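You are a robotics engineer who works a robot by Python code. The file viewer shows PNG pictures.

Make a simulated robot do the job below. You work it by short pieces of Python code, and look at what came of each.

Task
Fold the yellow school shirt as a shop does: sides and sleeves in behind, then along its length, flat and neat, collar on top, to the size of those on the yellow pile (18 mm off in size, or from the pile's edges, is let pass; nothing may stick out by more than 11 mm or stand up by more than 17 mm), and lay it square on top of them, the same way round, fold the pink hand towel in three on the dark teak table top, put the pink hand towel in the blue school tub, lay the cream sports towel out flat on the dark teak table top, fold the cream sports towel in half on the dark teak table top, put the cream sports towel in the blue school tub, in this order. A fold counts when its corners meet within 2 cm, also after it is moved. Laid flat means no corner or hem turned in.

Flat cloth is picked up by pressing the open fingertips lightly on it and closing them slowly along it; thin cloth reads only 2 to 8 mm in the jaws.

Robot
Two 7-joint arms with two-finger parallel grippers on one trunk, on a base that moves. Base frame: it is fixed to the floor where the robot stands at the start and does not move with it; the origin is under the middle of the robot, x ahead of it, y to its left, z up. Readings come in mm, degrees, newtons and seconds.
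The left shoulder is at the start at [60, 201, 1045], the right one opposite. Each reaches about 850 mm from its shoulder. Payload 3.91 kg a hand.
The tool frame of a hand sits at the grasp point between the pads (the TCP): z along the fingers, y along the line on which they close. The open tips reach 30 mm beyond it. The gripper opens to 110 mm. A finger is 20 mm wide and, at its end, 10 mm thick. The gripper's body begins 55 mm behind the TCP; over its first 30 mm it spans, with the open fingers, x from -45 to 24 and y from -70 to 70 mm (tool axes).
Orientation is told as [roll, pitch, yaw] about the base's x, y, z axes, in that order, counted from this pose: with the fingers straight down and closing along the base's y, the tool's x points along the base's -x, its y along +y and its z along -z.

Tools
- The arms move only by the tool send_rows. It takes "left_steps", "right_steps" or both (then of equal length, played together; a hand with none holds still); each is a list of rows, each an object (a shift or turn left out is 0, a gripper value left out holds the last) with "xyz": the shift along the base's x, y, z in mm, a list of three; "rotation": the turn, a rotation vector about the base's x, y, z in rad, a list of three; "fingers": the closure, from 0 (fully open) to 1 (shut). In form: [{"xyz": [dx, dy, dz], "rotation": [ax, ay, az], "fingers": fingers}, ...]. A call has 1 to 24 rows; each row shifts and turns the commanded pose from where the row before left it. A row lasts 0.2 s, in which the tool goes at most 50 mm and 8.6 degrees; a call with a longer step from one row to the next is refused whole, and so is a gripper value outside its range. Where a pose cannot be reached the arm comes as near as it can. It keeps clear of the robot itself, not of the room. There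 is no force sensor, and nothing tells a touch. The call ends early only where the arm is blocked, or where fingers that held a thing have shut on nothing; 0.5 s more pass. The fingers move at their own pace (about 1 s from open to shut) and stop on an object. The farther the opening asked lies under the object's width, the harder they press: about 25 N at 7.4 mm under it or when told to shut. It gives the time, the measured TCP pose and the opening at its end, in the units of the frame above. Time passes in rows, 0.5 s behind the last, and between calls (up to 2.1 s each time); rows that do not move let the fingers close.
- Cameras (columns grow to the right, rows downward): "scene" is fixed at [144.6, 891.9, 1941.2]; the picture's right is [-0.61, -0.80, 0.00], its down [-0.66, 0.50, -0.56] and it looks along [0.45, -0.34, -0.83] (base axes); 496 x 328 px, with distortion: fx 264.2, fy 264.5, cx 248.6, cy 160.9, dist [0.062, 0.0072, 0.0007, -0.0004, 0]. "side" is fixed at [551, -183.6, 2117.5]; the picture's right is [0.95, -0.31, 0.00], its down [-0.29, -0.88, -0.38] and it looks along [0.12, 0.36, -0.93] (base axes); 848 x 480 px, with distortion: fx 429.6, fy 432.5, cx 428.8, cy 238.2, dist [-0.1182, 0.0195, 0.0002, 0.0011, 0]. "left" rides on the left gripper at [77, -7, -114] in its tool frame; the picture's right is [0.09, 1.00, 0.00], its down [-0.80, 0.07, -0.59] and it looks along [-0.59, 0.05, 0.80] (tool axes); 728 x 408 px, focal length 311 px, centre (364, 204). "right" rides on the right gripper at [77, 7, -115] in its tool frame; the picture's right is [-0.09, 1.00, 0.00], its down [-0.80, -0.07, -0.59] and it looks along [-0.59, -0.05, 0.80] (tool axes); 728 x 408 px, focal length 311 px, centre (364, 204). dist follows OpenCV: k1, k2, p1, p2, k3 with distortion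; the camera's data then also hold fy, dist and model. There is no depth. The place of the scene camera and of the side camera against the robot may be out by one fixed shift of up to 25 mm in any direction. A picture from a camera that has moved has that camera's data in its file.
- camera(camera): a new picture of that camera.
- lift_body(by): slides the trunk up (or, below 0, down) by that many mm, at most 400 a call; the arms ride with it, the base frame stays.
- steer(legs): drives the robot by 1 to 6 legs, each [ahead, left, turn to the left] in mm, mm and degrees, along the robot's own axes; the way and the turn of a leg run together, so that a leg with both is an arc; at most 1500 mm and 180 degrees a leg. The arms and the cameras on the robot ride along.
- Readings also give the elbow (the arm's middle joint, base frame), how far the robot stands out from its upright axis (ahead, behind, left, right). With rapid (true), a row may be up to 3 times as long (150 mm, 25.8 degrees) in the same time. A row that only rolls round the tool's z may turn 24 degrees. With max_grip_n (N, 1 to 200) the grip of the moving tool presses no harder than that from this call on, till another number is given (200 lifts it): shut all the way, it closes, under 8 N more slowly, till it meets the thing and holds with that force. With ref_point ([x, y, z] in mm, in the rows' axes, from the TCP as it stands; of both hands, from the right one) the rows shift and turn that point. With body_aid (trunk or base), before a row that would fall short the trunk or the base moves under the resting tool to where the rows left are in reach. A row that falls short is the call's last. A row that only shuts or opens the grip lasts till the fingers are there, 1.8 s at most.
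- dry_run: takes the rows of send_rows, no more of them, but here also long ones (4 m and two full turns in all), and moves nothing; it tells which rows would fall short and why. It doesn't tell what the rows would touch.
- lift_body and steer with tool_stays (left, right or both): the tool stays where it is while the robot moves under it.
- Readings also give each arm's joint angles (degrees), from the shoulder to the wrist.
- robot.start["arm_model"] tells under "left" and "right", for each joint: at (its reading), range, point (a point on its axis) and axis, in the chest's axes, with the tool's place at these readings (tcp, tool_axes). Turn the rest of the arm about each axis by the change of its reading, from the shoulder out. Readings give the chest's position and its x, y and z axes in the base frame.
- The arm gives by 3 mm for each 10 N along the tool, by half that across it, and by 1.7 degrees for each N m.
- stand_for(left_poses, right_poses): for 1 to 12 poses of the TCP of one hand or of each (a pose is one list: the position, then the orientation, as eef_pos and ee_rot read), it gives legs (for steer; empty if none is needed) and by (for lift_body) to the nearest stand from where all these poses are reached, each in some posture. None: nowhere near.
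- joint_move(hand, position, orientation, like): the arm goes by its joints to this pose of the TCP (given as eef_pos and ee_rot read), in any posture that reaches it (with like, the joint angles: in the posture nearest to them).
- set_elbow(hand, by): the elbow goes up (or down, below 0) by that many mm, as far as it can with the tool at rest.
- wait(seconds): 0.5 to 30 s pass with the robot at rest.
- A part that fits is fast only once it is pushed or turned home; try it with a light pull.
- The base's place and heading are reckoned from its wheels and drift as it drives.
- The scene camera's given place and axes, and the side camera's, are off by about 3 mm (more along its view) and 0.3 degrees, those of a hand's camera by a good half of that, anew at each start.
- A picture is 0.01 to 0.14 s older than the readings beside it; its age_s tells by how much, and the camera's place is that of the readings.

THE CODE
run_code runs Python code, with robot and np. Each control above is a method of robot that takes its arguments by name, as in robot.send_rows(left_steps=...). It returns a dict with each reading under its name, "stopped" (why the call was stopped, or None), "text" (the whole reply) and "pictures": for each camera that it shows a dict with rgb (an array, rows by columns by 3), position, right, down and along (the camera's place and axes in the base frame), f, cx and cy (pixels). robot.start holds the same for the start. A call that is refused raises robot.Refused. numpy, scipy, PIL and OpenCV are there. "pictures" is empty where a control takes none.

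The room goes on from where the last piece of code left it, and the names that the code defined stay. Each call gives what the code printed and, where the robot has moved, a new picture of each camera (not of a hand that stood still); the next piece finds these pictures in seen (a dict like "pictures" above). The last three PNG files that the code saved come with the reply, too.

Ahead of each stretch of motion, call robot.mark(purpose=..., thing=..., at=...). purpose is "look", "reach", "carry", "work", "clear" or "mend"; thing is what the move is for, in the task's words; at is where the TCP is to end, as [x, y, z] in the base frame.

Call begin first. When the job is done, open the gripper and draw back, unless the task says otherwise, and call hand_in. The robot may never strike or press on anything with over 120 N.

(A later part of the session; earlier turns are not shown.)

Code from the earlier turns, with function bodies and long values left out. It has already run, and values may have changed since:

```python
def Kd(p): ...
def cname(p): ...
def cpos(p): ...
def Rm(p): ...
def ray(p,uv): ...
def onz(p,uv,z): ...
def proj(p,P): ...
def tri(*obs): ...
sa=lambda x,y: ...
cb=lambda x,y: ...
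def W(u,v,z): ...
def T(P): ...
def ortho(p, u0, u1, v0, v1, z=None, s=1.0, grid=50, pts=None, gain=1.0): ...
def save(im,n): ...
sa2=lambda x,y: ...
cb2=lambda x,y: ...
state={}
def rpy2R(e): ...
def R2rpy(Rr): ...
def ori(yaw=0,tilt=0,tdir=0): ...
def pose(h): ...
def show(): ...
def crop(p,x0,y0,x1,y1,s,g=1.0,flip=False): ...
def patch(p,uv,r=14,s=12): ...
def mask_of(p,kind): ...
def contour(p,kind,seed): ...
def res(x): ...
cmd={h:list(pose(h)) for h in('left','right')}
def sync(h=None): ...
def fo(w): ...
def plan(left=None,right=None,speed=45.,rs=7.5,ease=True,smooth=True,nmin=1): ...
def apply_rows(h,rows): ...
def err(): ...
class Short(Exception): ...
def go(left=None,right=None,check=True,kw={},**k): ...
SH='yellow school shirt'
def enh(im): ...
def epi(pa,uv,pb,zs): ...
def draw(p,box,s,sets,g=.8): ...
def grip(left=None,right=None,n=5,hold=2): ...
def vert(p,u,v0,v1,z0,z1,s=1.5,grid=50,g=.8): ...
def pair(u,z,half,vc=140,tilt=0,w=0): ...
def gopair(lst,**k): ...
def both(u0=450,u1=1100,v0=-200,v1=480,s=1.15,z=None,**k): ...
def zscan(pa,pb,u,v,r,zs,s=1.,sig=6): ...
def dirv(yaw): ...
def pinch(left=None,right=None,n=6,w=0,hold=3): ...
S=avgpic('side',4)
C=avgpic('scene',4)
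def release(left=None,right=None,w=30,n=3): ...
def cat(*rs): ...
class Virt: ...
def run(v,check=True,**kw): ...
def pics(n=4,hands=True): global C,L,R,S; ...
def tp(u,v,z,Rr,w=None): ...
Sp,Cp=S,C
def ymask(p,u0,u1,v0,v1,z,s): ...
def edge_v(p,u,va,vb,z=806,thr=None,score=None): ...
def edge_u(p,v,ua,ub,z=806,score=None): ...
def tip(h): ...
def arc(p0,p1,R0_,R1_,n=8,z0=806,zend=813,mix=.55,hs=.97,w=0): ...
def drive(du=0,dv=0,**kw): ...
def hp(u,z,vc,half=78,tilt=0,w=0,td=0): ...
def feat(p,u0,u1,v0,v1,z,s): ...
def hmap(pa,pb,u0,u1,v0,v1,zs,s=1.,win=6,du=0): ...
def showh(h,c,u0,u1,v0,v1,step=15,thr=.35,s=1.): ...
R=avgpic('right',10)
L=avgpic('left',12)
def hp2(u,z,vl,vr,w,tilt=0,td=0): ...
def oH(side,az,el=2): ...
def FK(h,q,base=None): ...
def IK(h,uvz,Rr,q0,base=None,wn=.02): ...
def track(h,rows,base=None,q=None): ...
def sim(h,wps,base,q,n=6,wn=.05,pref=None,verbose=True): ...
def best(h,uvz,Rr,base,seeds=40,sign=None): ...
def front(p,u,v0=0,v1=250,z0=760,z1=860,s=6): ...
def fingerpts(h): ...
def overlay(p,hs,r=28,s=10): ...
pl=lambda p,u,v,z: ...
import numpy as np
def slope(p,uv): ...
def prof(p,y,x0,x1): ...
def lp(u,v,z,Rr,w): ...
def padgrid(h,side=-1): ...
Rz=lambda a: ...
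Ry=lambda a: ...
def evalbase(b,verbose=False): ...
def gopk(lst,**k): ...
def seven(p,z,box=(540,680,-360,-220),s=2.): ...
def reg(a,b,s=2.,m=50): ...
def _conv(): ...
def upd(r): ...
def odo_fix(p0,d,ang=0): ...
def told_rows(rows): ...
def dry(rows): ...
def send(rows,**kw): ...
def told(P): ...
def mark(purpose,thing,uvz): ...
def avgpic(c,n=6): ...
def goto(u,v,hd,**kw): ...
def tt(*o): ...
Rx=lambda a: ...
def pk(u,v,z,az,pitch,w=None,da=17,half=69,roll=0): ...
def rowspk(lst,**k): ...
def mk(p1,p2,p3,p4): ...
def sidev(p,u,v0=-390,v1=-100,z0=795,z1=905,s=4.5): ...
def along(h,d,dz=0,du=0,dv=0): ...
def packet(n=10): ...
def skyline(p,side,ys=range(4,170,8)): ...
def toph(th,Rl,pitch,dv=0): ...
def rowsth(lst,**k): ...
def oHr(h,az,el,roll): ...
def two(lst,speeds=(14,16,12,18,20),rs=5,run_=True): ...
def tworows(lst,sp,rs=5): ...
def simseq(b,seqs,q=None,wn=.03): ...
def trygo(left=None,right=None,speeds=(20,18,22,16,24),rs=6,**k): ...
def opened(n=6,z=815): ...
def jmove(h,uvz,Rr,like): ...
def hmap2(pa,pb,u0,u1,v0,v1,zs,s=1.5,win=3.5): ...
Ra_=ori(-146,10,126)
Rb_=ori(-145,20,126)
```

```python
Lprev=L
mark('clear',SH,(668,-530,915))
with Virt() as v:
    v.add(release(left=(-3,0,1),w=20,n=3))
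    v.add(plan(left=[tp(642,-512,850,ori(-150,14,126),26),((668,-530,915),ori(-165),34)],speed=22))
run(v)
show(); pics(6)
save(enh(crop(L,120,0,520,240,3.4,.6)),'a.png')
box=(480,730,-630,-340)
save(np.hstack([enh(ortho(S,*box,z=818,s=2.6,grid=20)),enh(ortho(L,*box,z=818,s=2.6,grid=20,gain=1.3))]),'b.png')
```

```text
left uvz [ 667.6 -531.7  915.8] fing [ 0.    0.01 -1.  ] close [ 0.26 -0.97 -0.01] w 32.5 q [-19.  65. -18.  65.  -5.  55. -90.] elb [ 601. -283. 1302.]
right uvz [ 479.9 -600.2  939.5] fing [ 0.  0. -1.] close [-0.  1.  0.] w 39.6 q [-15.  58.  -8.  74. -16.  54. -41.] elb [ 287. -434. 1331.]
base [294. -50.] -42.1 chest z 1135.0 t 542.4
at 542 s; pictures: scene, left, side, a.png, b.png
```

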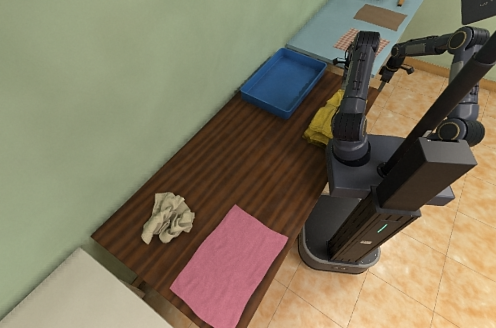

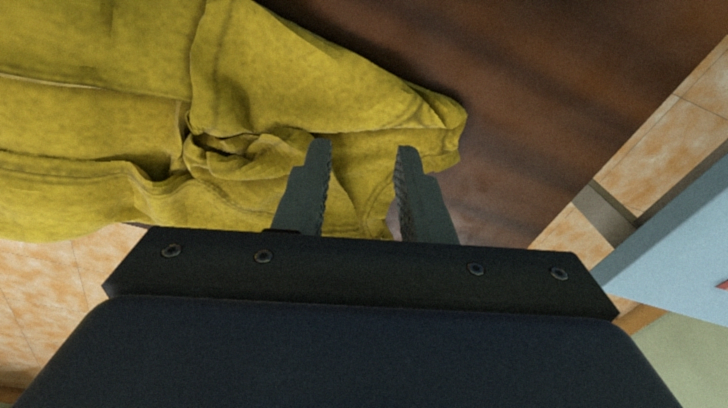

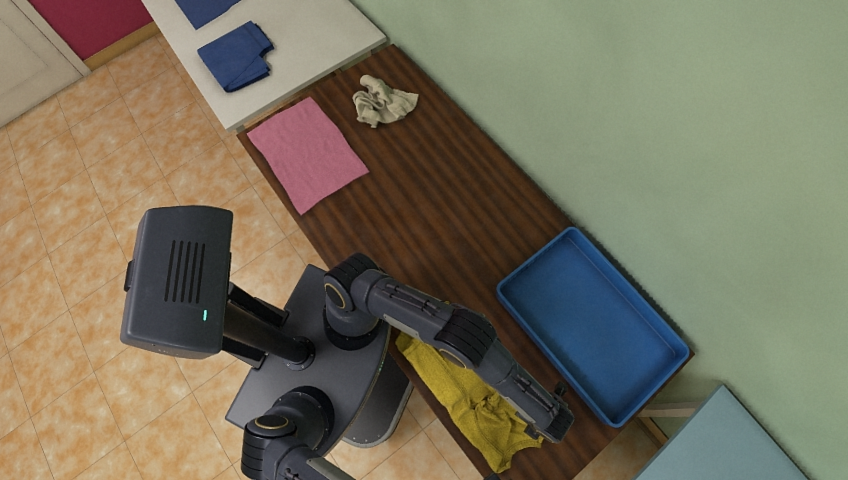

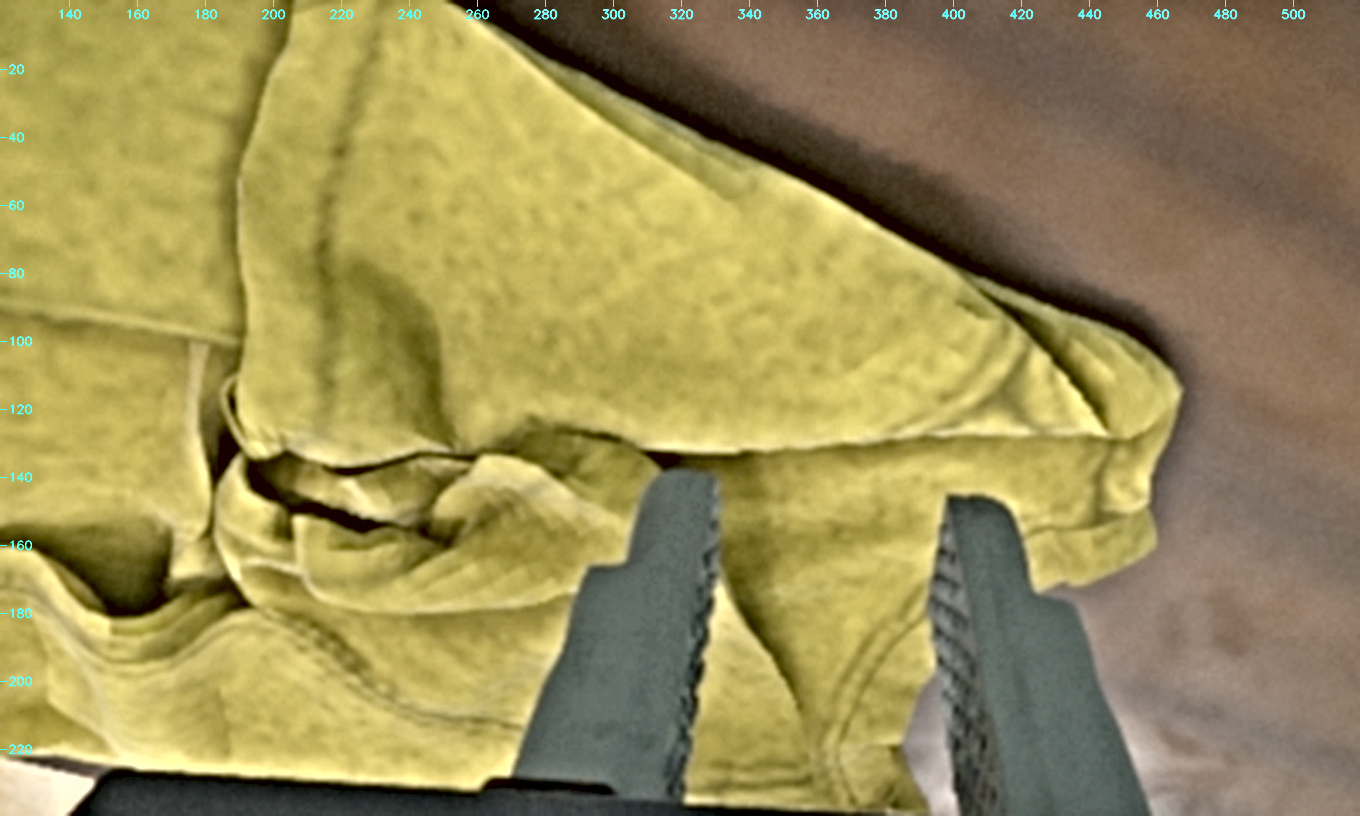

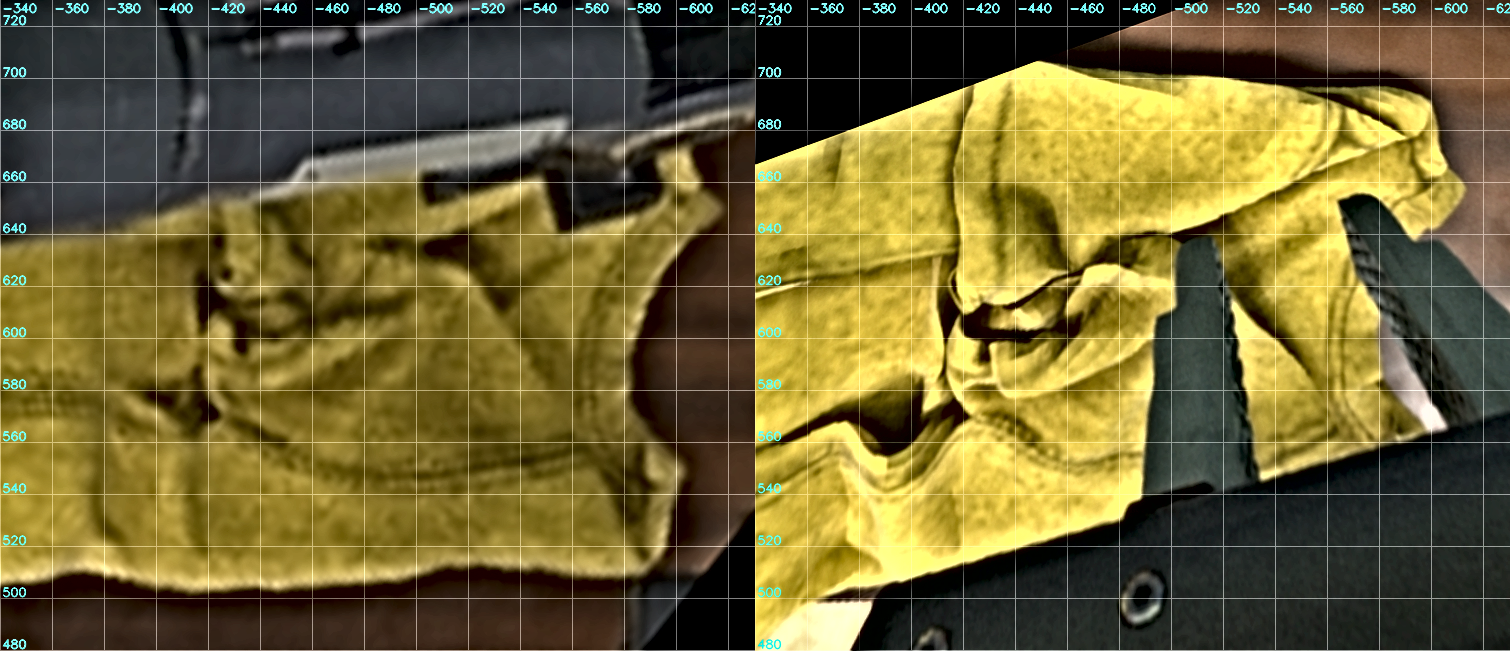

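```python
def table_h(pa,pb,u0,u1,v0,v1,zs,step=8,thr=.5,win=3.):
    h_,c_=hmap2(pa,pb,u0,u1,v0,v1,zs,win=win)
    print('    '+' '.join('%4d'%v for v in range(v1-4,v0,-step)))
    for u in range(u1-4,u0,-step):
        print(u,' '.join(('%4d'%(h_[int((u1-u)*1.5),int((v1-v)*1.5)]-800) if c_[int((u1-u)*1.5),int((v1-v)*1.5)]>thr else '   .') for v in range(v1-4,v0,-step)))
table_h(Lprev,L,520,700,-520,-380,list(np.arange(800,865,1.)))
table_h(S,L,520,660,-520,-380,list(np.arange(800,865,1.)),win=4)
print(tt((Lprev,(226,118)),(L,(208,160))), tt((Lprev,(305,112)),(L,(262,134))), tt((Lprev,(220,78)),(L,(192,134))),tt((Lprev,(276,134)),(L,(246,158))),tt((Lprev,(330,105)),(L,(290,126))))
```

```text
-384 -392 -400 -408 -416 -424 -432 -440 -448 -456 -464 -472 -480 -488 -496 -504 -512
696    .    .    .    .    .    .    .    .    .    .    .    8    0   22   22    2    5
688    .    .    .    .    .    .    .    .    .    .    .    0    0   24   23   25    0
680    .    .    .    .    .    .    .    .    .    .    .    0   20   21   23   20   22
672    .    .    .    .    .    .    .    .    .    .    0    4   15   18   20   18   22
664    .    .    .    .    .    .    .   21    .   12   10   13   17   15   16    5   23
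656    .    .    .    .    .    .    .   18    5    9   10   12   12   10   10    .    .
648    .    .    .    .    .   17   30   25    6    5   11   14   15   15   18    .    .
640    .    .    .   55    .   28   29   27    7    6   12    8    7    8   11    .    .
632    .    .   41    .   24   26   28   27    4    3   10    5    4    7   10    9    .
624    .   28    .   23   29   30   23   25   23   19   15    2    2    6   26    .    .
616   15   21   17   24   26   28   22   24   23   16   18    1    1    6   16    .    .
608   31   23   19   23   24   26   20   20   18   15   17   17    9    9    7    .    .
600   31   36   19   22   23   26   21   19   17   12   28   24   23   20    .    .    .
592   28   27   18   20   22   25   22   24   27   29   27   27   23   25    .    .    .
584   21   25   16   19   22   22   21   25   27   27   26   24   20   19    .    .    .
576   35   26   15   17   38   20   20    .    .    .   22   21   20   12    .    .    .
568   34   23   39   35   32   21   16   17   18   20   23   21   49   38    .    .    .
560   32   10   38   38   30   21   16   20   28   32   31   45   46   31    .    .    .
552   30    5   37   38   18   16   18   28   31   40   43   44   17    .    .    .    .
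544   28    .   34   11   16   18   21   27   37   39    .   20    .    .    .    .    .
536   27    .   30   29   15   18   19   34   35    .    .    .    .    .    .    .    .
528   26   26   27   25   17   27   30    .    .    .    .    .    .    .    .    .    .
    -384 -392 -400 -408 -416 -424 -432 -440 -448 -456 -464 -472 -480 -488 -496 -504 -512
656    .    .    .    .    .    .    .    .   11    .    .   12   14   13    .    .    .
648    .    .    .   32    .   31   32    .   14    .    .   13   15   15   14   11   11
640   26   58   58   31    .   34   34   34   15   14    .    .   15   13   12   10   10
632   54    .   30   30    .    .   37    .    .   16    .    .   26   11    .   10    .
624    9    .    .   27   28    .    .    .   17   56    .    .    .    .    .    .    .
616    .    .    .   26   27   27    .   20   37    .    .   12   14   15    .    .    .
608    .    .    .   26   27   27    .   20   19   21   54   12   50    .    .    .    .
600   28    .    .   25   26   27   53   19   18   20   22   26   25    .    .    .    .
592    .    .   16    .    .   26   48    .   25   24   26   26   25    .    .    .    .
584   35   34    .    .    .    .    .    .   24   23   24   25    .   64    .    .    .
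576   35    0   37    .   20   20    .    .    .   20   19   20    .    .    .    .    .
568    .   37   37    .   20   20    .   14   15   18   20   20    .    .    .    .    .
560   24    .   38    .   18   18   15   14   17   18   20    .    .    .    .    .    .
552   31    .   37    .    .   15   15   17   17    .   18   42    .    .    .    .    .
544    1    .    .    .    .    .   14   15   17   17   16   15    .    .    .    .    .
536   27    .    .    .   18    .   16   15    .    .   13    .    .    .    .    .    .
528   26    .    .    .   17   16   16   16   15    .    .    .    .    .    .    .    .
(array([ 604.3, -440.2,  838. ]), [1.3, 1.3]) (array([ 622.7, -466.3,  810.7]), [0.1, 0.1]) (array([ 617.6, -426.9,  833.3]), [1.2, 1.2]) (array([ 602.9, -460.7,  818.6]), [1.3, 1.3]) (array([ 656.4, -484.5,  848.4]), [4.5, 4.5])
at 542 s; pictures: none, as the robot has not moved
```

```python
def oL(p): return oH('left',-90,p)
def oR(p): return oH('right',-90,p)
print(T(oR(90)[:,1]),T(ori(0)[:,1]),T(oL(90)[:,1]),T(ori(-180)[:,1]))
b=(294,-50,1135,-61.6)
up=[(-585,803,90),(-560,900,90),(-490,1010,80),(-358,1076,62)]
q=simseq(b,{'left':[tp(681,v_,z_,oL(p_))[:2] for v_,z_,p_ in up],'right':[tp(530,v_,z_,oR(p_))[:2] for v_,z_,p_ in up]})
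for bv in (200,260):
    print('--',bv)
    qq=q
    for bb in np.linspace(-50,bv,5)[1:]:
        for h,u_,o in(('left',681,oL),('right',530,oR)):
            w=tp(u_,-358,1076,o(62)); qq=dict(qq); qq[h],e=IK(h,w[0],w[1],qq[h],(294,bb,1135,-61.6),.03)
    dn=[(-358,1076,62),(-290,1015,55),(-215,945,45),(-146,888,35),(-90,888,35)]
    simseq((294,bv,1135,-61.6),{'left':[tp(681,v_,z_,oL(p_))[:2] for v_,z_,p_ in dn],'right':[tp(530,v_,z_,oR(p_))[:2] for v_,z_,p_ in dn]},q=qq)
```

```text
[0. 1. 0.] [0. 1. 0.] [ 0. -1.  0.] [ 0. -1.  0.]
left [ 681. -585.  833.] [ -12.   85.  -14.   38.   -6.   61. -105.] 0.0 elb [ 609. -322. 1189.] wr [ 681. -585. 1038.]
left [ 681. -560.  930.] [ -16.   69.  -15.   53.   -7.   63. -105.] 0.0 elb [ 609. -292. 1278.] wr [ 681. -560. 1135.]
left [ 681. -485. 1040.] [ -20.   42.  -15.   82.   -8.   50. -106.] 0.0 elb [ 613. -187. 1397.] wr [ 681. -449. 1241.]
left [ 681. -344. 1102.] [ -16.    8.  -16.  118.   -7.   30. -117.] 0.0 elb [ 610.    4. 1454.] wr [ 681. -248. 1283.]
right [ 530. -585.  833.] [-16.  75.  -8.  63. -16.  48. -36.] 0.0 elb [ 343. -448. 1247.] wr [ 530. -585. 1038.]
right [ 530. -560.  930.] [-22.  63.  -7.  71. -16.  54. -34.] 0.0 elb [ 321. -420. 1319.] wr [ 530. -560. 1135.]
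right [ 530. -485. 1040.] [-39.  46. -12.  87. -21.  54. -20.] 0.0 elb [ 292. -334. 1407.] wr [ 530. -449. 1241.]
right [ 530. -344. 1102.] [-70.  40. -18. 100. -33.  59.  10.] 0.0 elb [ 268. -214. 1449.] wr [ 530. -248. 1284.]
-- 200
left [ 681. -344. 1102.] [ -19.   47.  -12.   66.   -3.   45. -108.] 0.0 elb [ 612.   41. 1381.] wr [ 681. -248. 1283.]
left [ 681. -273. 1040.] [ -12.   38.   -7.   94.   -2.   18. -115.] 0.0 elb [ 640.   87. 1400.] wr [ 681. -155. 1207.]
left [ 681. -194.  966.] [  13.   39.   10.  116.  -11.  -12. -121.] 0.0 elb [ 715.  126. 1367.] wr [ 681.  -49. 1111.]
left [ 681. -121.  905.] [  33.   49.   14.  127.  -32.  -38. -122.] 0.0 elb [ 782.  156. 1297.] wr [ 681.   47. 1023.]
left [681. -65. 905.] [  42.   46.   12.  134.  -41.  -41. -122.] 0.0 elb [ 790.  195. 1300.] wr [ 681.  103. 1023.]
right [ 530. -344. 1102.] [-39.  47. -19.  77. -33.  54. -20.] 0.0 elb [ 295.  -84. 1406.] wr [ 530. -248. 1284.]
right [ 530. -273. 1040.] [-54.  51. -28.  94. -42.  40.   2.] 0.0 elb [ 329.  -25. 1408.] wr [ 530. -155. 1208.]
right [ 530. -194.  966.] [-73.  68. -38. 104. -48.  30.  30.] 0.0 elb [ 396.   87. 1358.] wr [ 530.  -49. 1111.]
right [ 530. -121.  905.] [-88.  85. -37. 104. -44.  32.  48.] 0.0 elb [ 419.  190. 1276.] wr [ 530.   46. 1023.]
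right [530. -65. 905.] [-94.  84. -31. 103. -40.  39.  49.] 0.0 elb [ 401.  215. 1284.] wr [ 530.  102. 1023.]
-- 260
left [ 681. -344. 1102.] [ -19.   59.  -11.   46.   -2.   54. -107.] 0.0 elb [ 606.   51. 1333.] wr [ 681. -248. 1283.]
left [ 681. -273. 1040.] [ -14.   47.   -8.   80.   -1.   24. -113.] 0.0 elb [ 632.  104. 1374.] wr [ 681. -155. 1207.]
left [ 681. -194.  966.] [   5.   45.    7.  105.   -7.   -7. -120.] 0.0 elb [ 701.  145. 1355.] wr [ 681.  -49. 1111.]
left [ 681. -121.  905.] [  25.   52.   13.  118.  -26.  -33. -121.] 0.0 elb [ 769.  175. 1293.] wr [ 681.   47. 1023.]
left [681. -65. 905.] [  32.   49.   13.  126.  -32.  -38. -121.] 0.0 elb [ 779.  210. 1299.] wr [ 681.  103. 1023.]
right [ 530. -344. 1102.] [-32.  51. -18.  65. -31.  56. -28.] 0.0 elb [ 303.  -58. 1381.] wr [ 530. -248. 1284.]
right [ 530. -273. 1040.] [-46.  53. -27.  86. -40.  40.  -6.] 0.0 elb [ 332.   -0. 1393.] wr [ 530. -155. 1208.]
right [ 530. -194.  966.] [-67.  69. -42. 100. -47.  26.  24.] 0.0 elb [ 407.  112. 1348.] wr [ 530.  -49. 1111.]
right [ 530. -121.  905.] [-84.  89. -44. 103. -43.  24.  44.] 0.0 elb [ 437.  228. 1259.] wr [ 530.   46. 1023.]
right [530. -65. 905.] [-90.  87. -39. 104. -40.  30.  45.] 0.0 elb [ 418.  259. 1269.] wr [ 530.  102. 1023.]
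at 542 s; pictures: none, as the robot has not moved
```

```python
mark('reach',SH,(529,-587,872))
ok=trygo(left=[((681,-594,872),oL(90),38)],right=[((529,-587,872),oR(90),38)],speeds=(22,18,26,15),rs=7)
show(); pics(6)
a=enh(ortho(L,620,730,-650,-520,z=808,s=5.5,grid=10,gain=1.3)); b_=enh(ortho(R,480,590,-650,-520,z=808,s=5.5,grid=10))
save(np.hstack([a,b_]),'a.png')
save(np.hstack([enh(crop(L,240,0,480,240,3.1,.6)),enh(crop(R,250,0,490,240,3.1,.6))]),'b.png')
```

```text
left uvz [ 680.7 -595.   872. ] fing [-0. -0. -1.] close [ 0. -1.  0.] w 36.5 q [ -13.   81.  -13.   38.   -8.   65. -104.] elb [ 610. -317. 1209.]
right uvz [ 528.8 -586.9  871.6] fing [ 0.  0. -1.] close [-0.01  1.    0.  ] w 39.6 q [-17.  70.  -7.  66. -16.  50. -37.] elb [ 333. -440. 1277.]
base [294. -50.] -42.1 chest z 1135.0 t 543.9
at 544 s; pictures: scene, right, left, side, a.png, b.png
```

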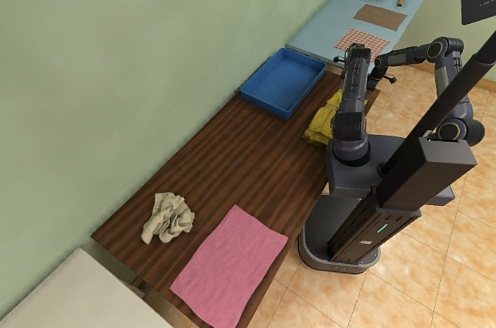

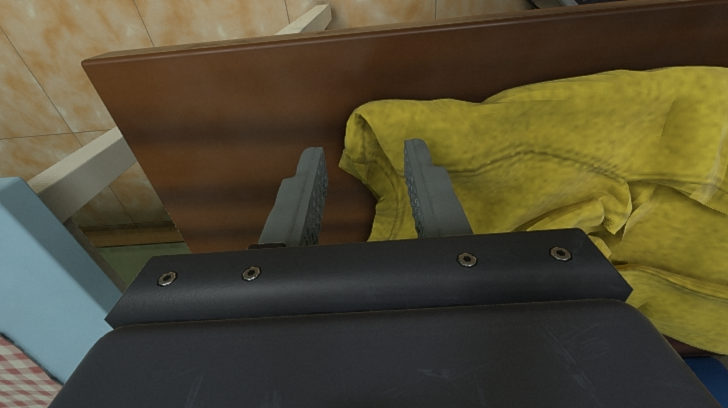

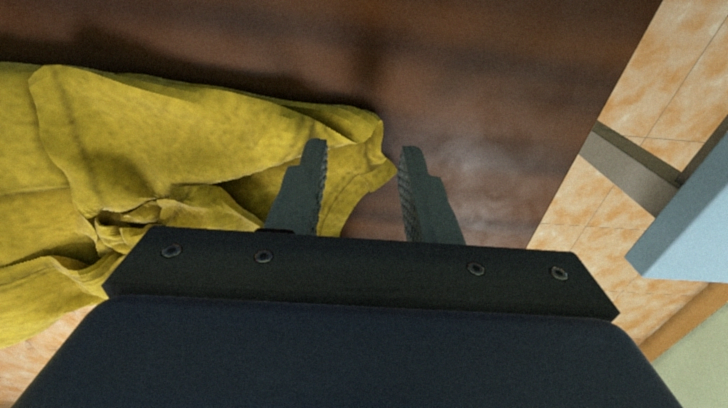

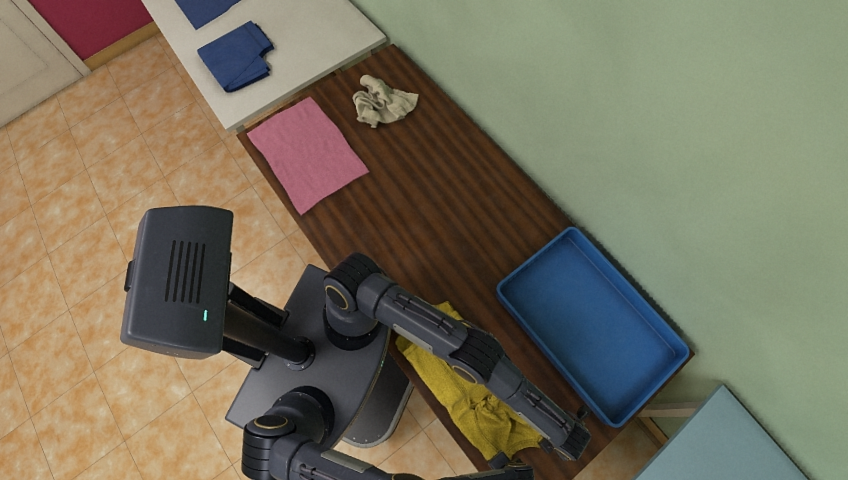

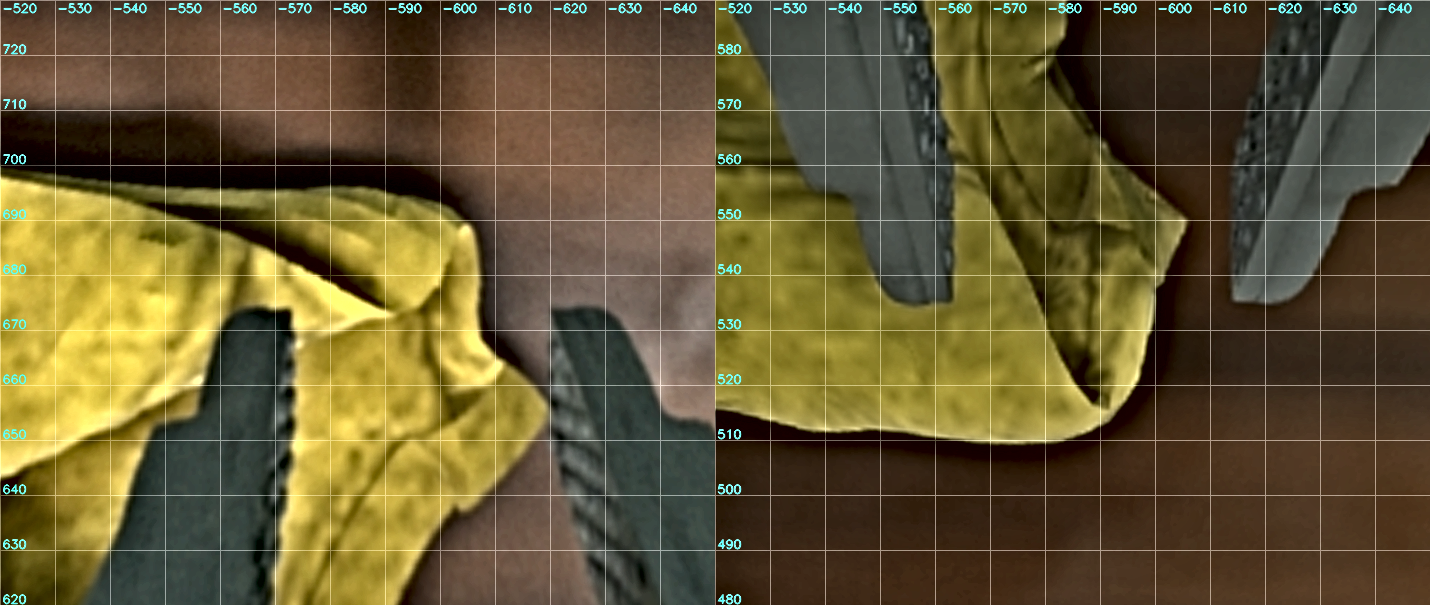

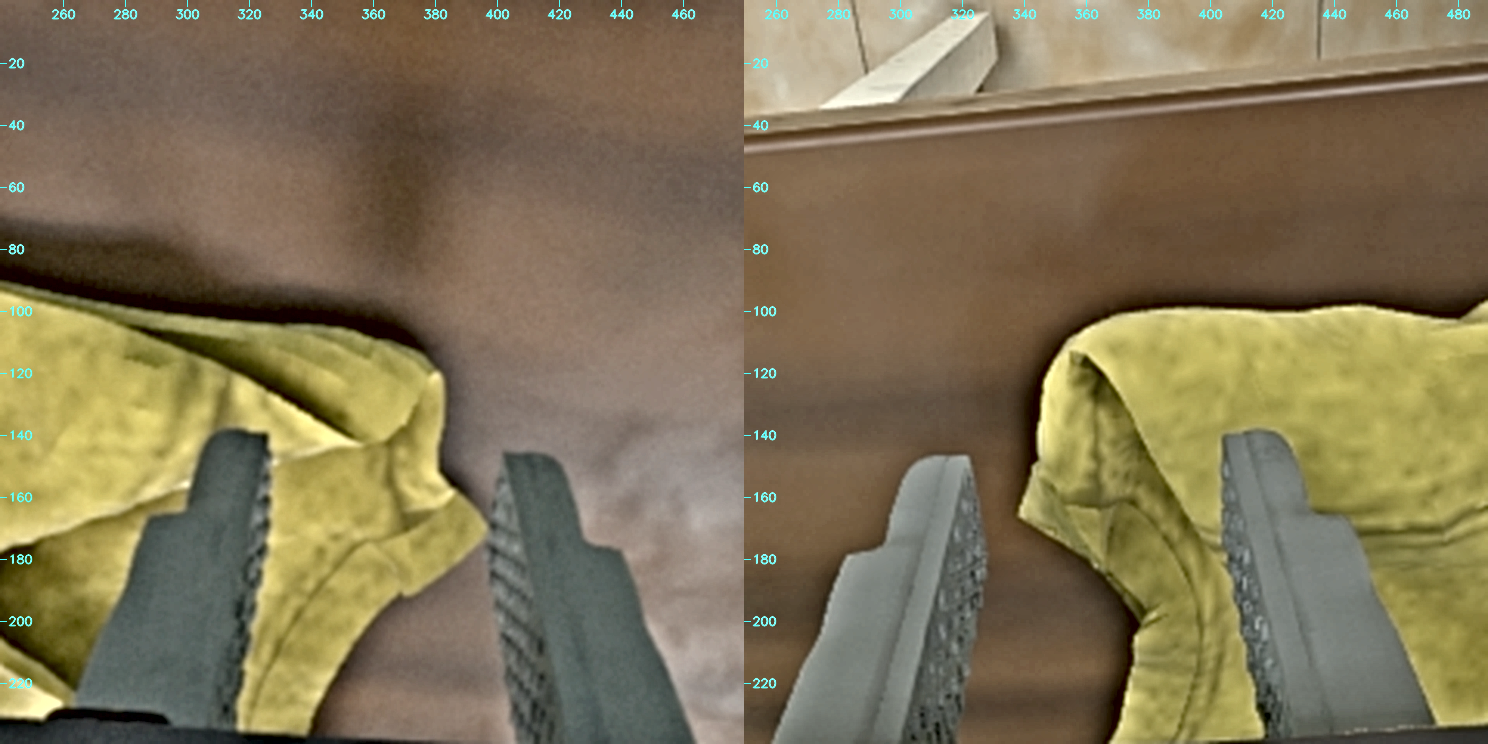

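```python
mark('reach',SH,(529,-570,833))
go(left=[((681,-598.5,833.5),oL(90),37)],right=[((529,-588,833.5),oR(90),39)],speed=16)
pinch(left=(0,15,0),right=(0,16,0),n=6)
print(state['left_grip_width'],state['right_grip_width'])
mark('work',SH,(529,-562,890))
go(left=[((681,-574,890),oL(90),0)],right=[((529,-563,890),oR(90),0)],speed=16)
show(); pics(5)
save(np.hstack([enh(crop(L,140,0,440,240,2.5,.6)),enh(crop(R,290,0,590,240,2.5,.6))]),'b.png')
```

```text
3.2 4.7
left uvz [ 680.4 -575.4  890.3] fing [-0.    0.01 -1.  ] close [ 0.   -1.   -0.01] w 3.2 q [ -14.   75.  -13.   47.   -8.   62. -104.] elb [ 613. -306. 1244.]
right uvz [ 528.8 -563.4  889.9] fing [ 0.  0. -1.] close [-0.  1.  0.] w 4.2 q [-20.  66.  -8.  72. -16.  49. -34.] elb [ 330. -428. 1300.]
base [294. -50.] -42.1 chest z 1135.0 t 548.9
at 549 s; pictures: scene, right, left, side, b.png
```

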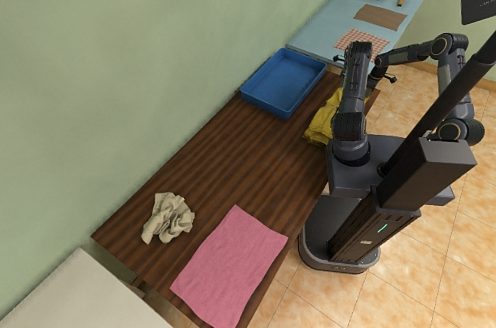

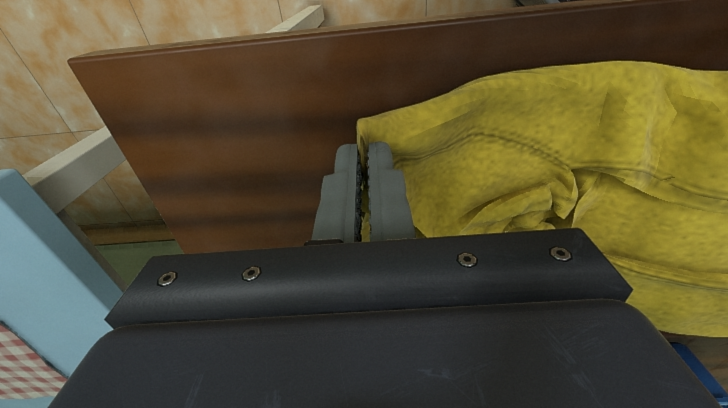

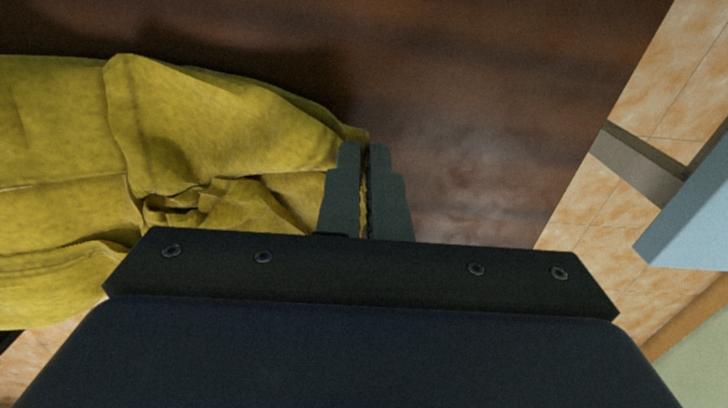

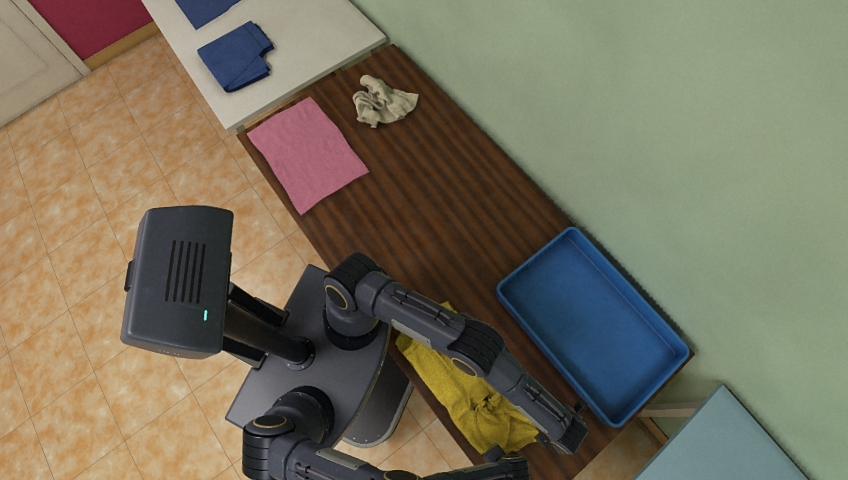

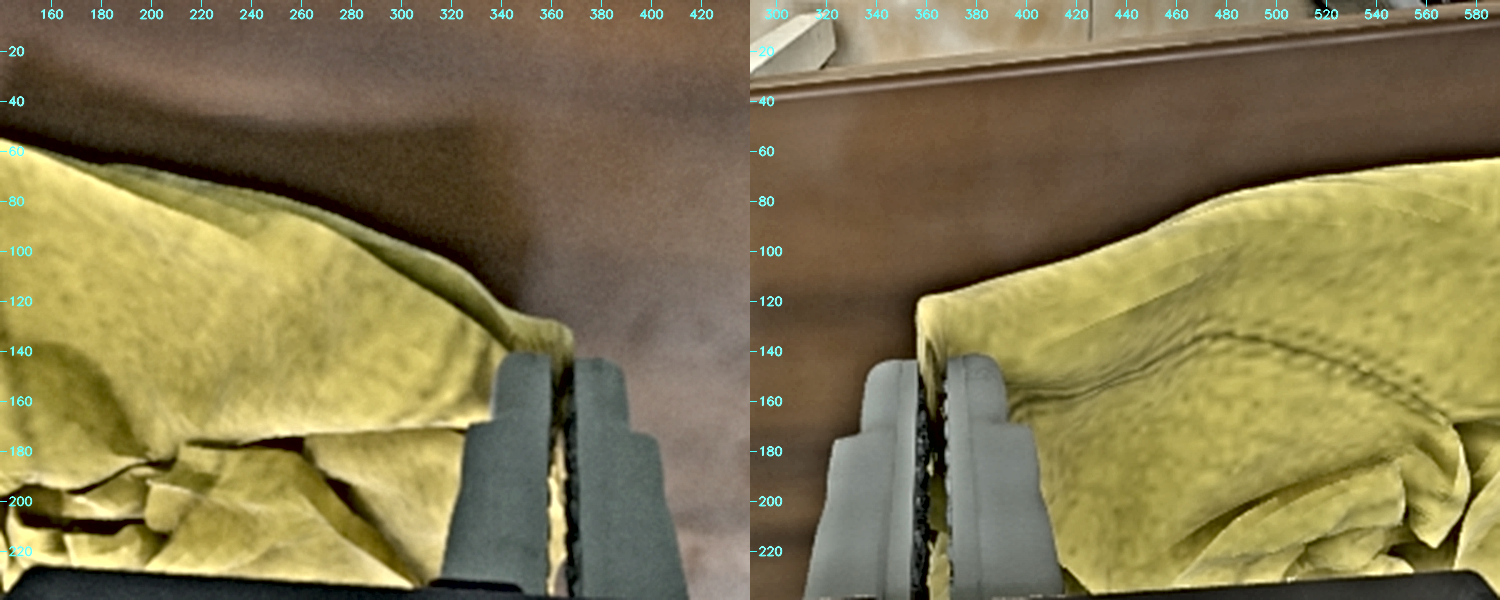

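```python
mark('work',SH,(529,-350,1090))
def pr(v_,z_,p_,dv=0,dz=0,ul=682,ur=529): return tp(ul,v_+dv,z_+dz,oL(p_),0),tp(ur,v_,z_,oR(p_),0)
wp=[pr(-548,920,88,-9,3),pr(-495,995,80,-6,6),pr(-430,1042,70,-3,8),pr(-365,1062,62,0,8)]
ok=trygo(left=[w[0] for w in wp],right=[w[1] for w in wp],speeds=(26,22,30,18),rs=6)
show(); pics(5)
save(np.hstack([enh(crop(L,140,0,520,240,2.,.6)),enh(crop(R,210,0,590,240,2.,.6))]),'b.png')
save(np.hstack([enh(crop(C,280,50,400,170,6,.7)),enh(crop(S,400,280,560,440,4.5,.7))]),'a.png')
```

```text
left uvz [ 681.3 -352.1 1097.5] fing [ 0.   -0.46 -0.89] close [ 0.   -0.89  0.46] w 3.1 q [ -15.    9.  -13.  117.   -9.   30. -113.] elb [ 617.   -5. 1454.]
right uvz [ 529.6 -350.8 1088.4] fing [-0.   -0.47 -0.88] close [-0.    0.88 -0.47] w 4.2 q [-69.  40. -19. 102. -34.  56.  11.] elb [ 274. -215. 1448.]
base [294. -50.] -42.1 chest z 1135.6 t 553.1
at 554 s; pictures: scene, right, left, side, b.png, a.png
```

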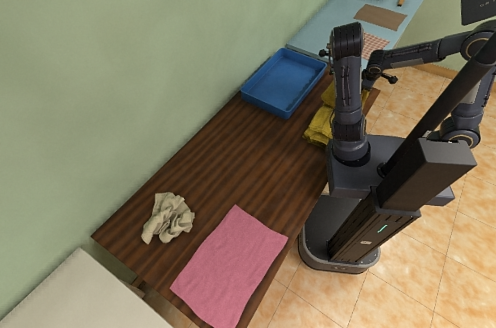

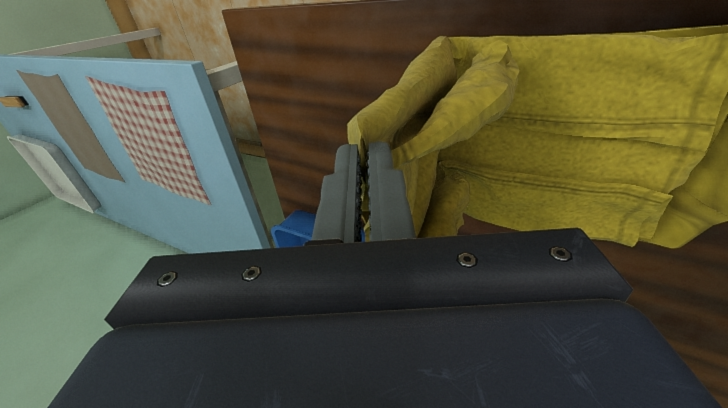

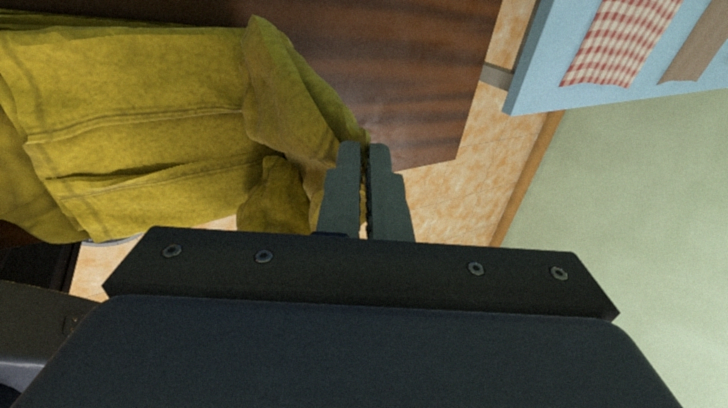

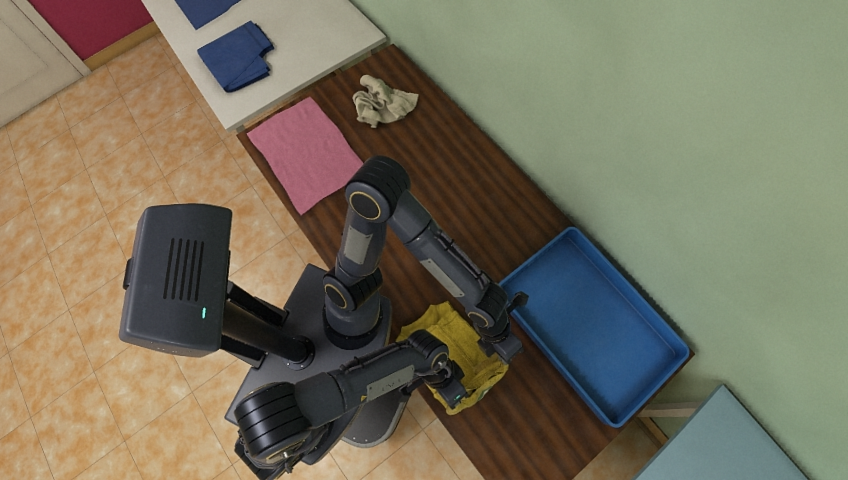

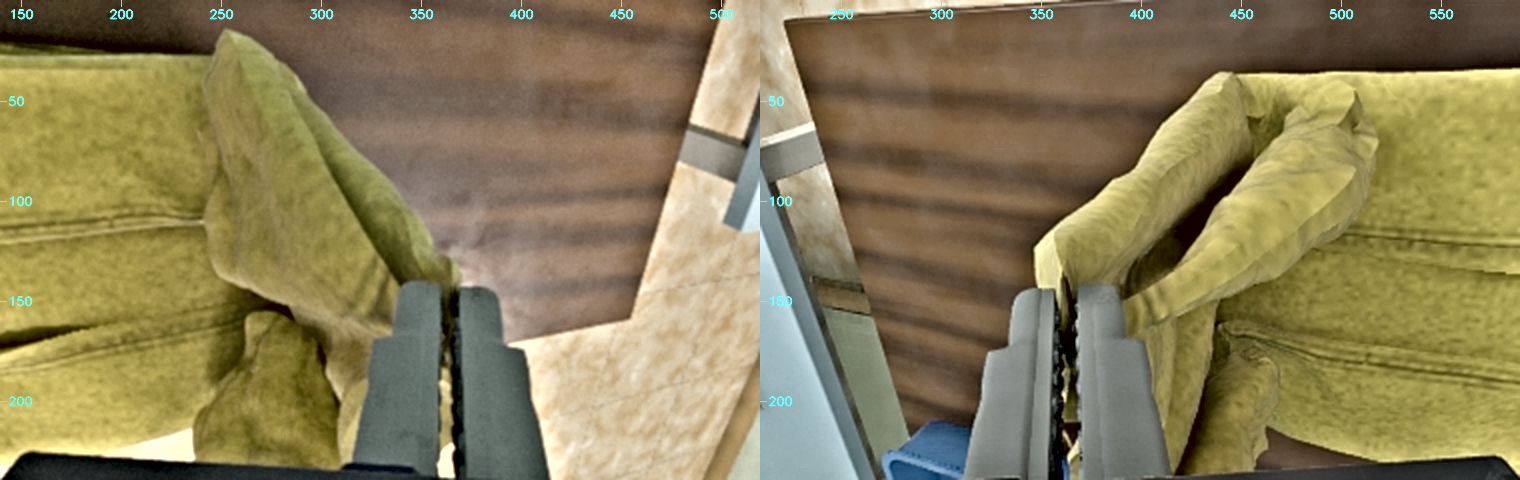

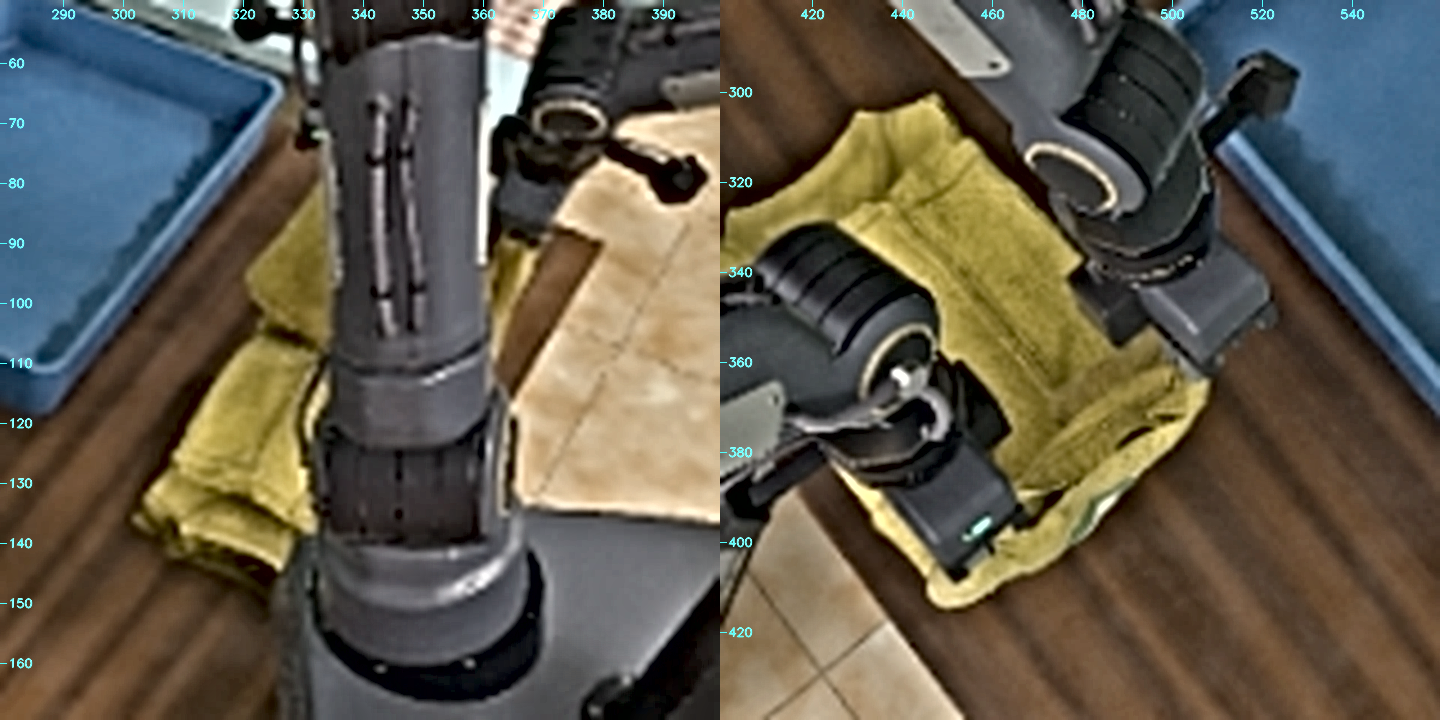

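```python
print(tt((L,(254,15)),(C,(320.5,95))))
mark('work',SH,(529,-350,1090))
c0={h:[cmd[h][0].copy(),cmd[h][1].copy()] for h in cmd}
r=drive(0,305,tool_stays='both')
print(r['text'][:300])
for h in cmd: print(h,T(pose(h)[0]).round(1),T(c0[h][0]).round(1),T(cmd[h][0]).round(1))
show(); pics(5)
save(np.hstack([enh(crop(L,140,0,520,240,2.,.6)),enh(crop(R,210,0,590,240,2.,.6))]),'b.png')
save(np.hstack([enh(crop(C,280,50,400,170,6,.7)),enh(crop(S,400,280,560,440,4.5,.7))]),'a.png')
save(overlay(S,['left','right']),'c.png')
```

```text
(array([ 724.6, -348.9,  924.3]), [3.1, 3.1])
time: 561.2
left_eef_pos: [769.5, -98.8, 1097.2]
left_ee_rot: [28.1, -0.1, -159.5]
left_grip_width: 3.1
left_joint angles: [-18.2, 58.5, -9.0, 46.3, -4.6, 53.0, -105.4]
left_elbow: [566.0, 252.0, 1332.0]
right_eef_pos: [626.2, -149.8, 1088.4]
right_ee_rot: [-28.0, 0.0, 20.4]
right_grip_width: 4.2
ri
left [ 679.3 -350.4 1097.2] [ 682.  -350.9 1096.5] [ 680.  -349.1 1096.2]
right [ 527.3 -348.  1088.4] [ 529.  -350.9 1088.5] [ 526.7 -348.1 1088.5]
left uvz [ 679.3 -350.4 1097.2] fing [-0.   -0.47 -0.88] close [ 0.   -0.88  0.47] w 3.1 q [ -18.   58.   -9.   46.   -5.   53. -105.] elb [ 612.   49. 1332.]
right uvz [ 527.3 -348.  1088.4] fing [-0.   -0.47 -0.88] close [ 0.    0.88 -0.47] w 4.2 q [-32.  51. -18.  68. -31.  53. -28.] elb [ 306.  -57. 1382.]
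base [304. 259.] -42.2 chest z 1135.2 t 561.2
at 562 s; pictures: scene, right, side, b.png, a.png, c.png
```

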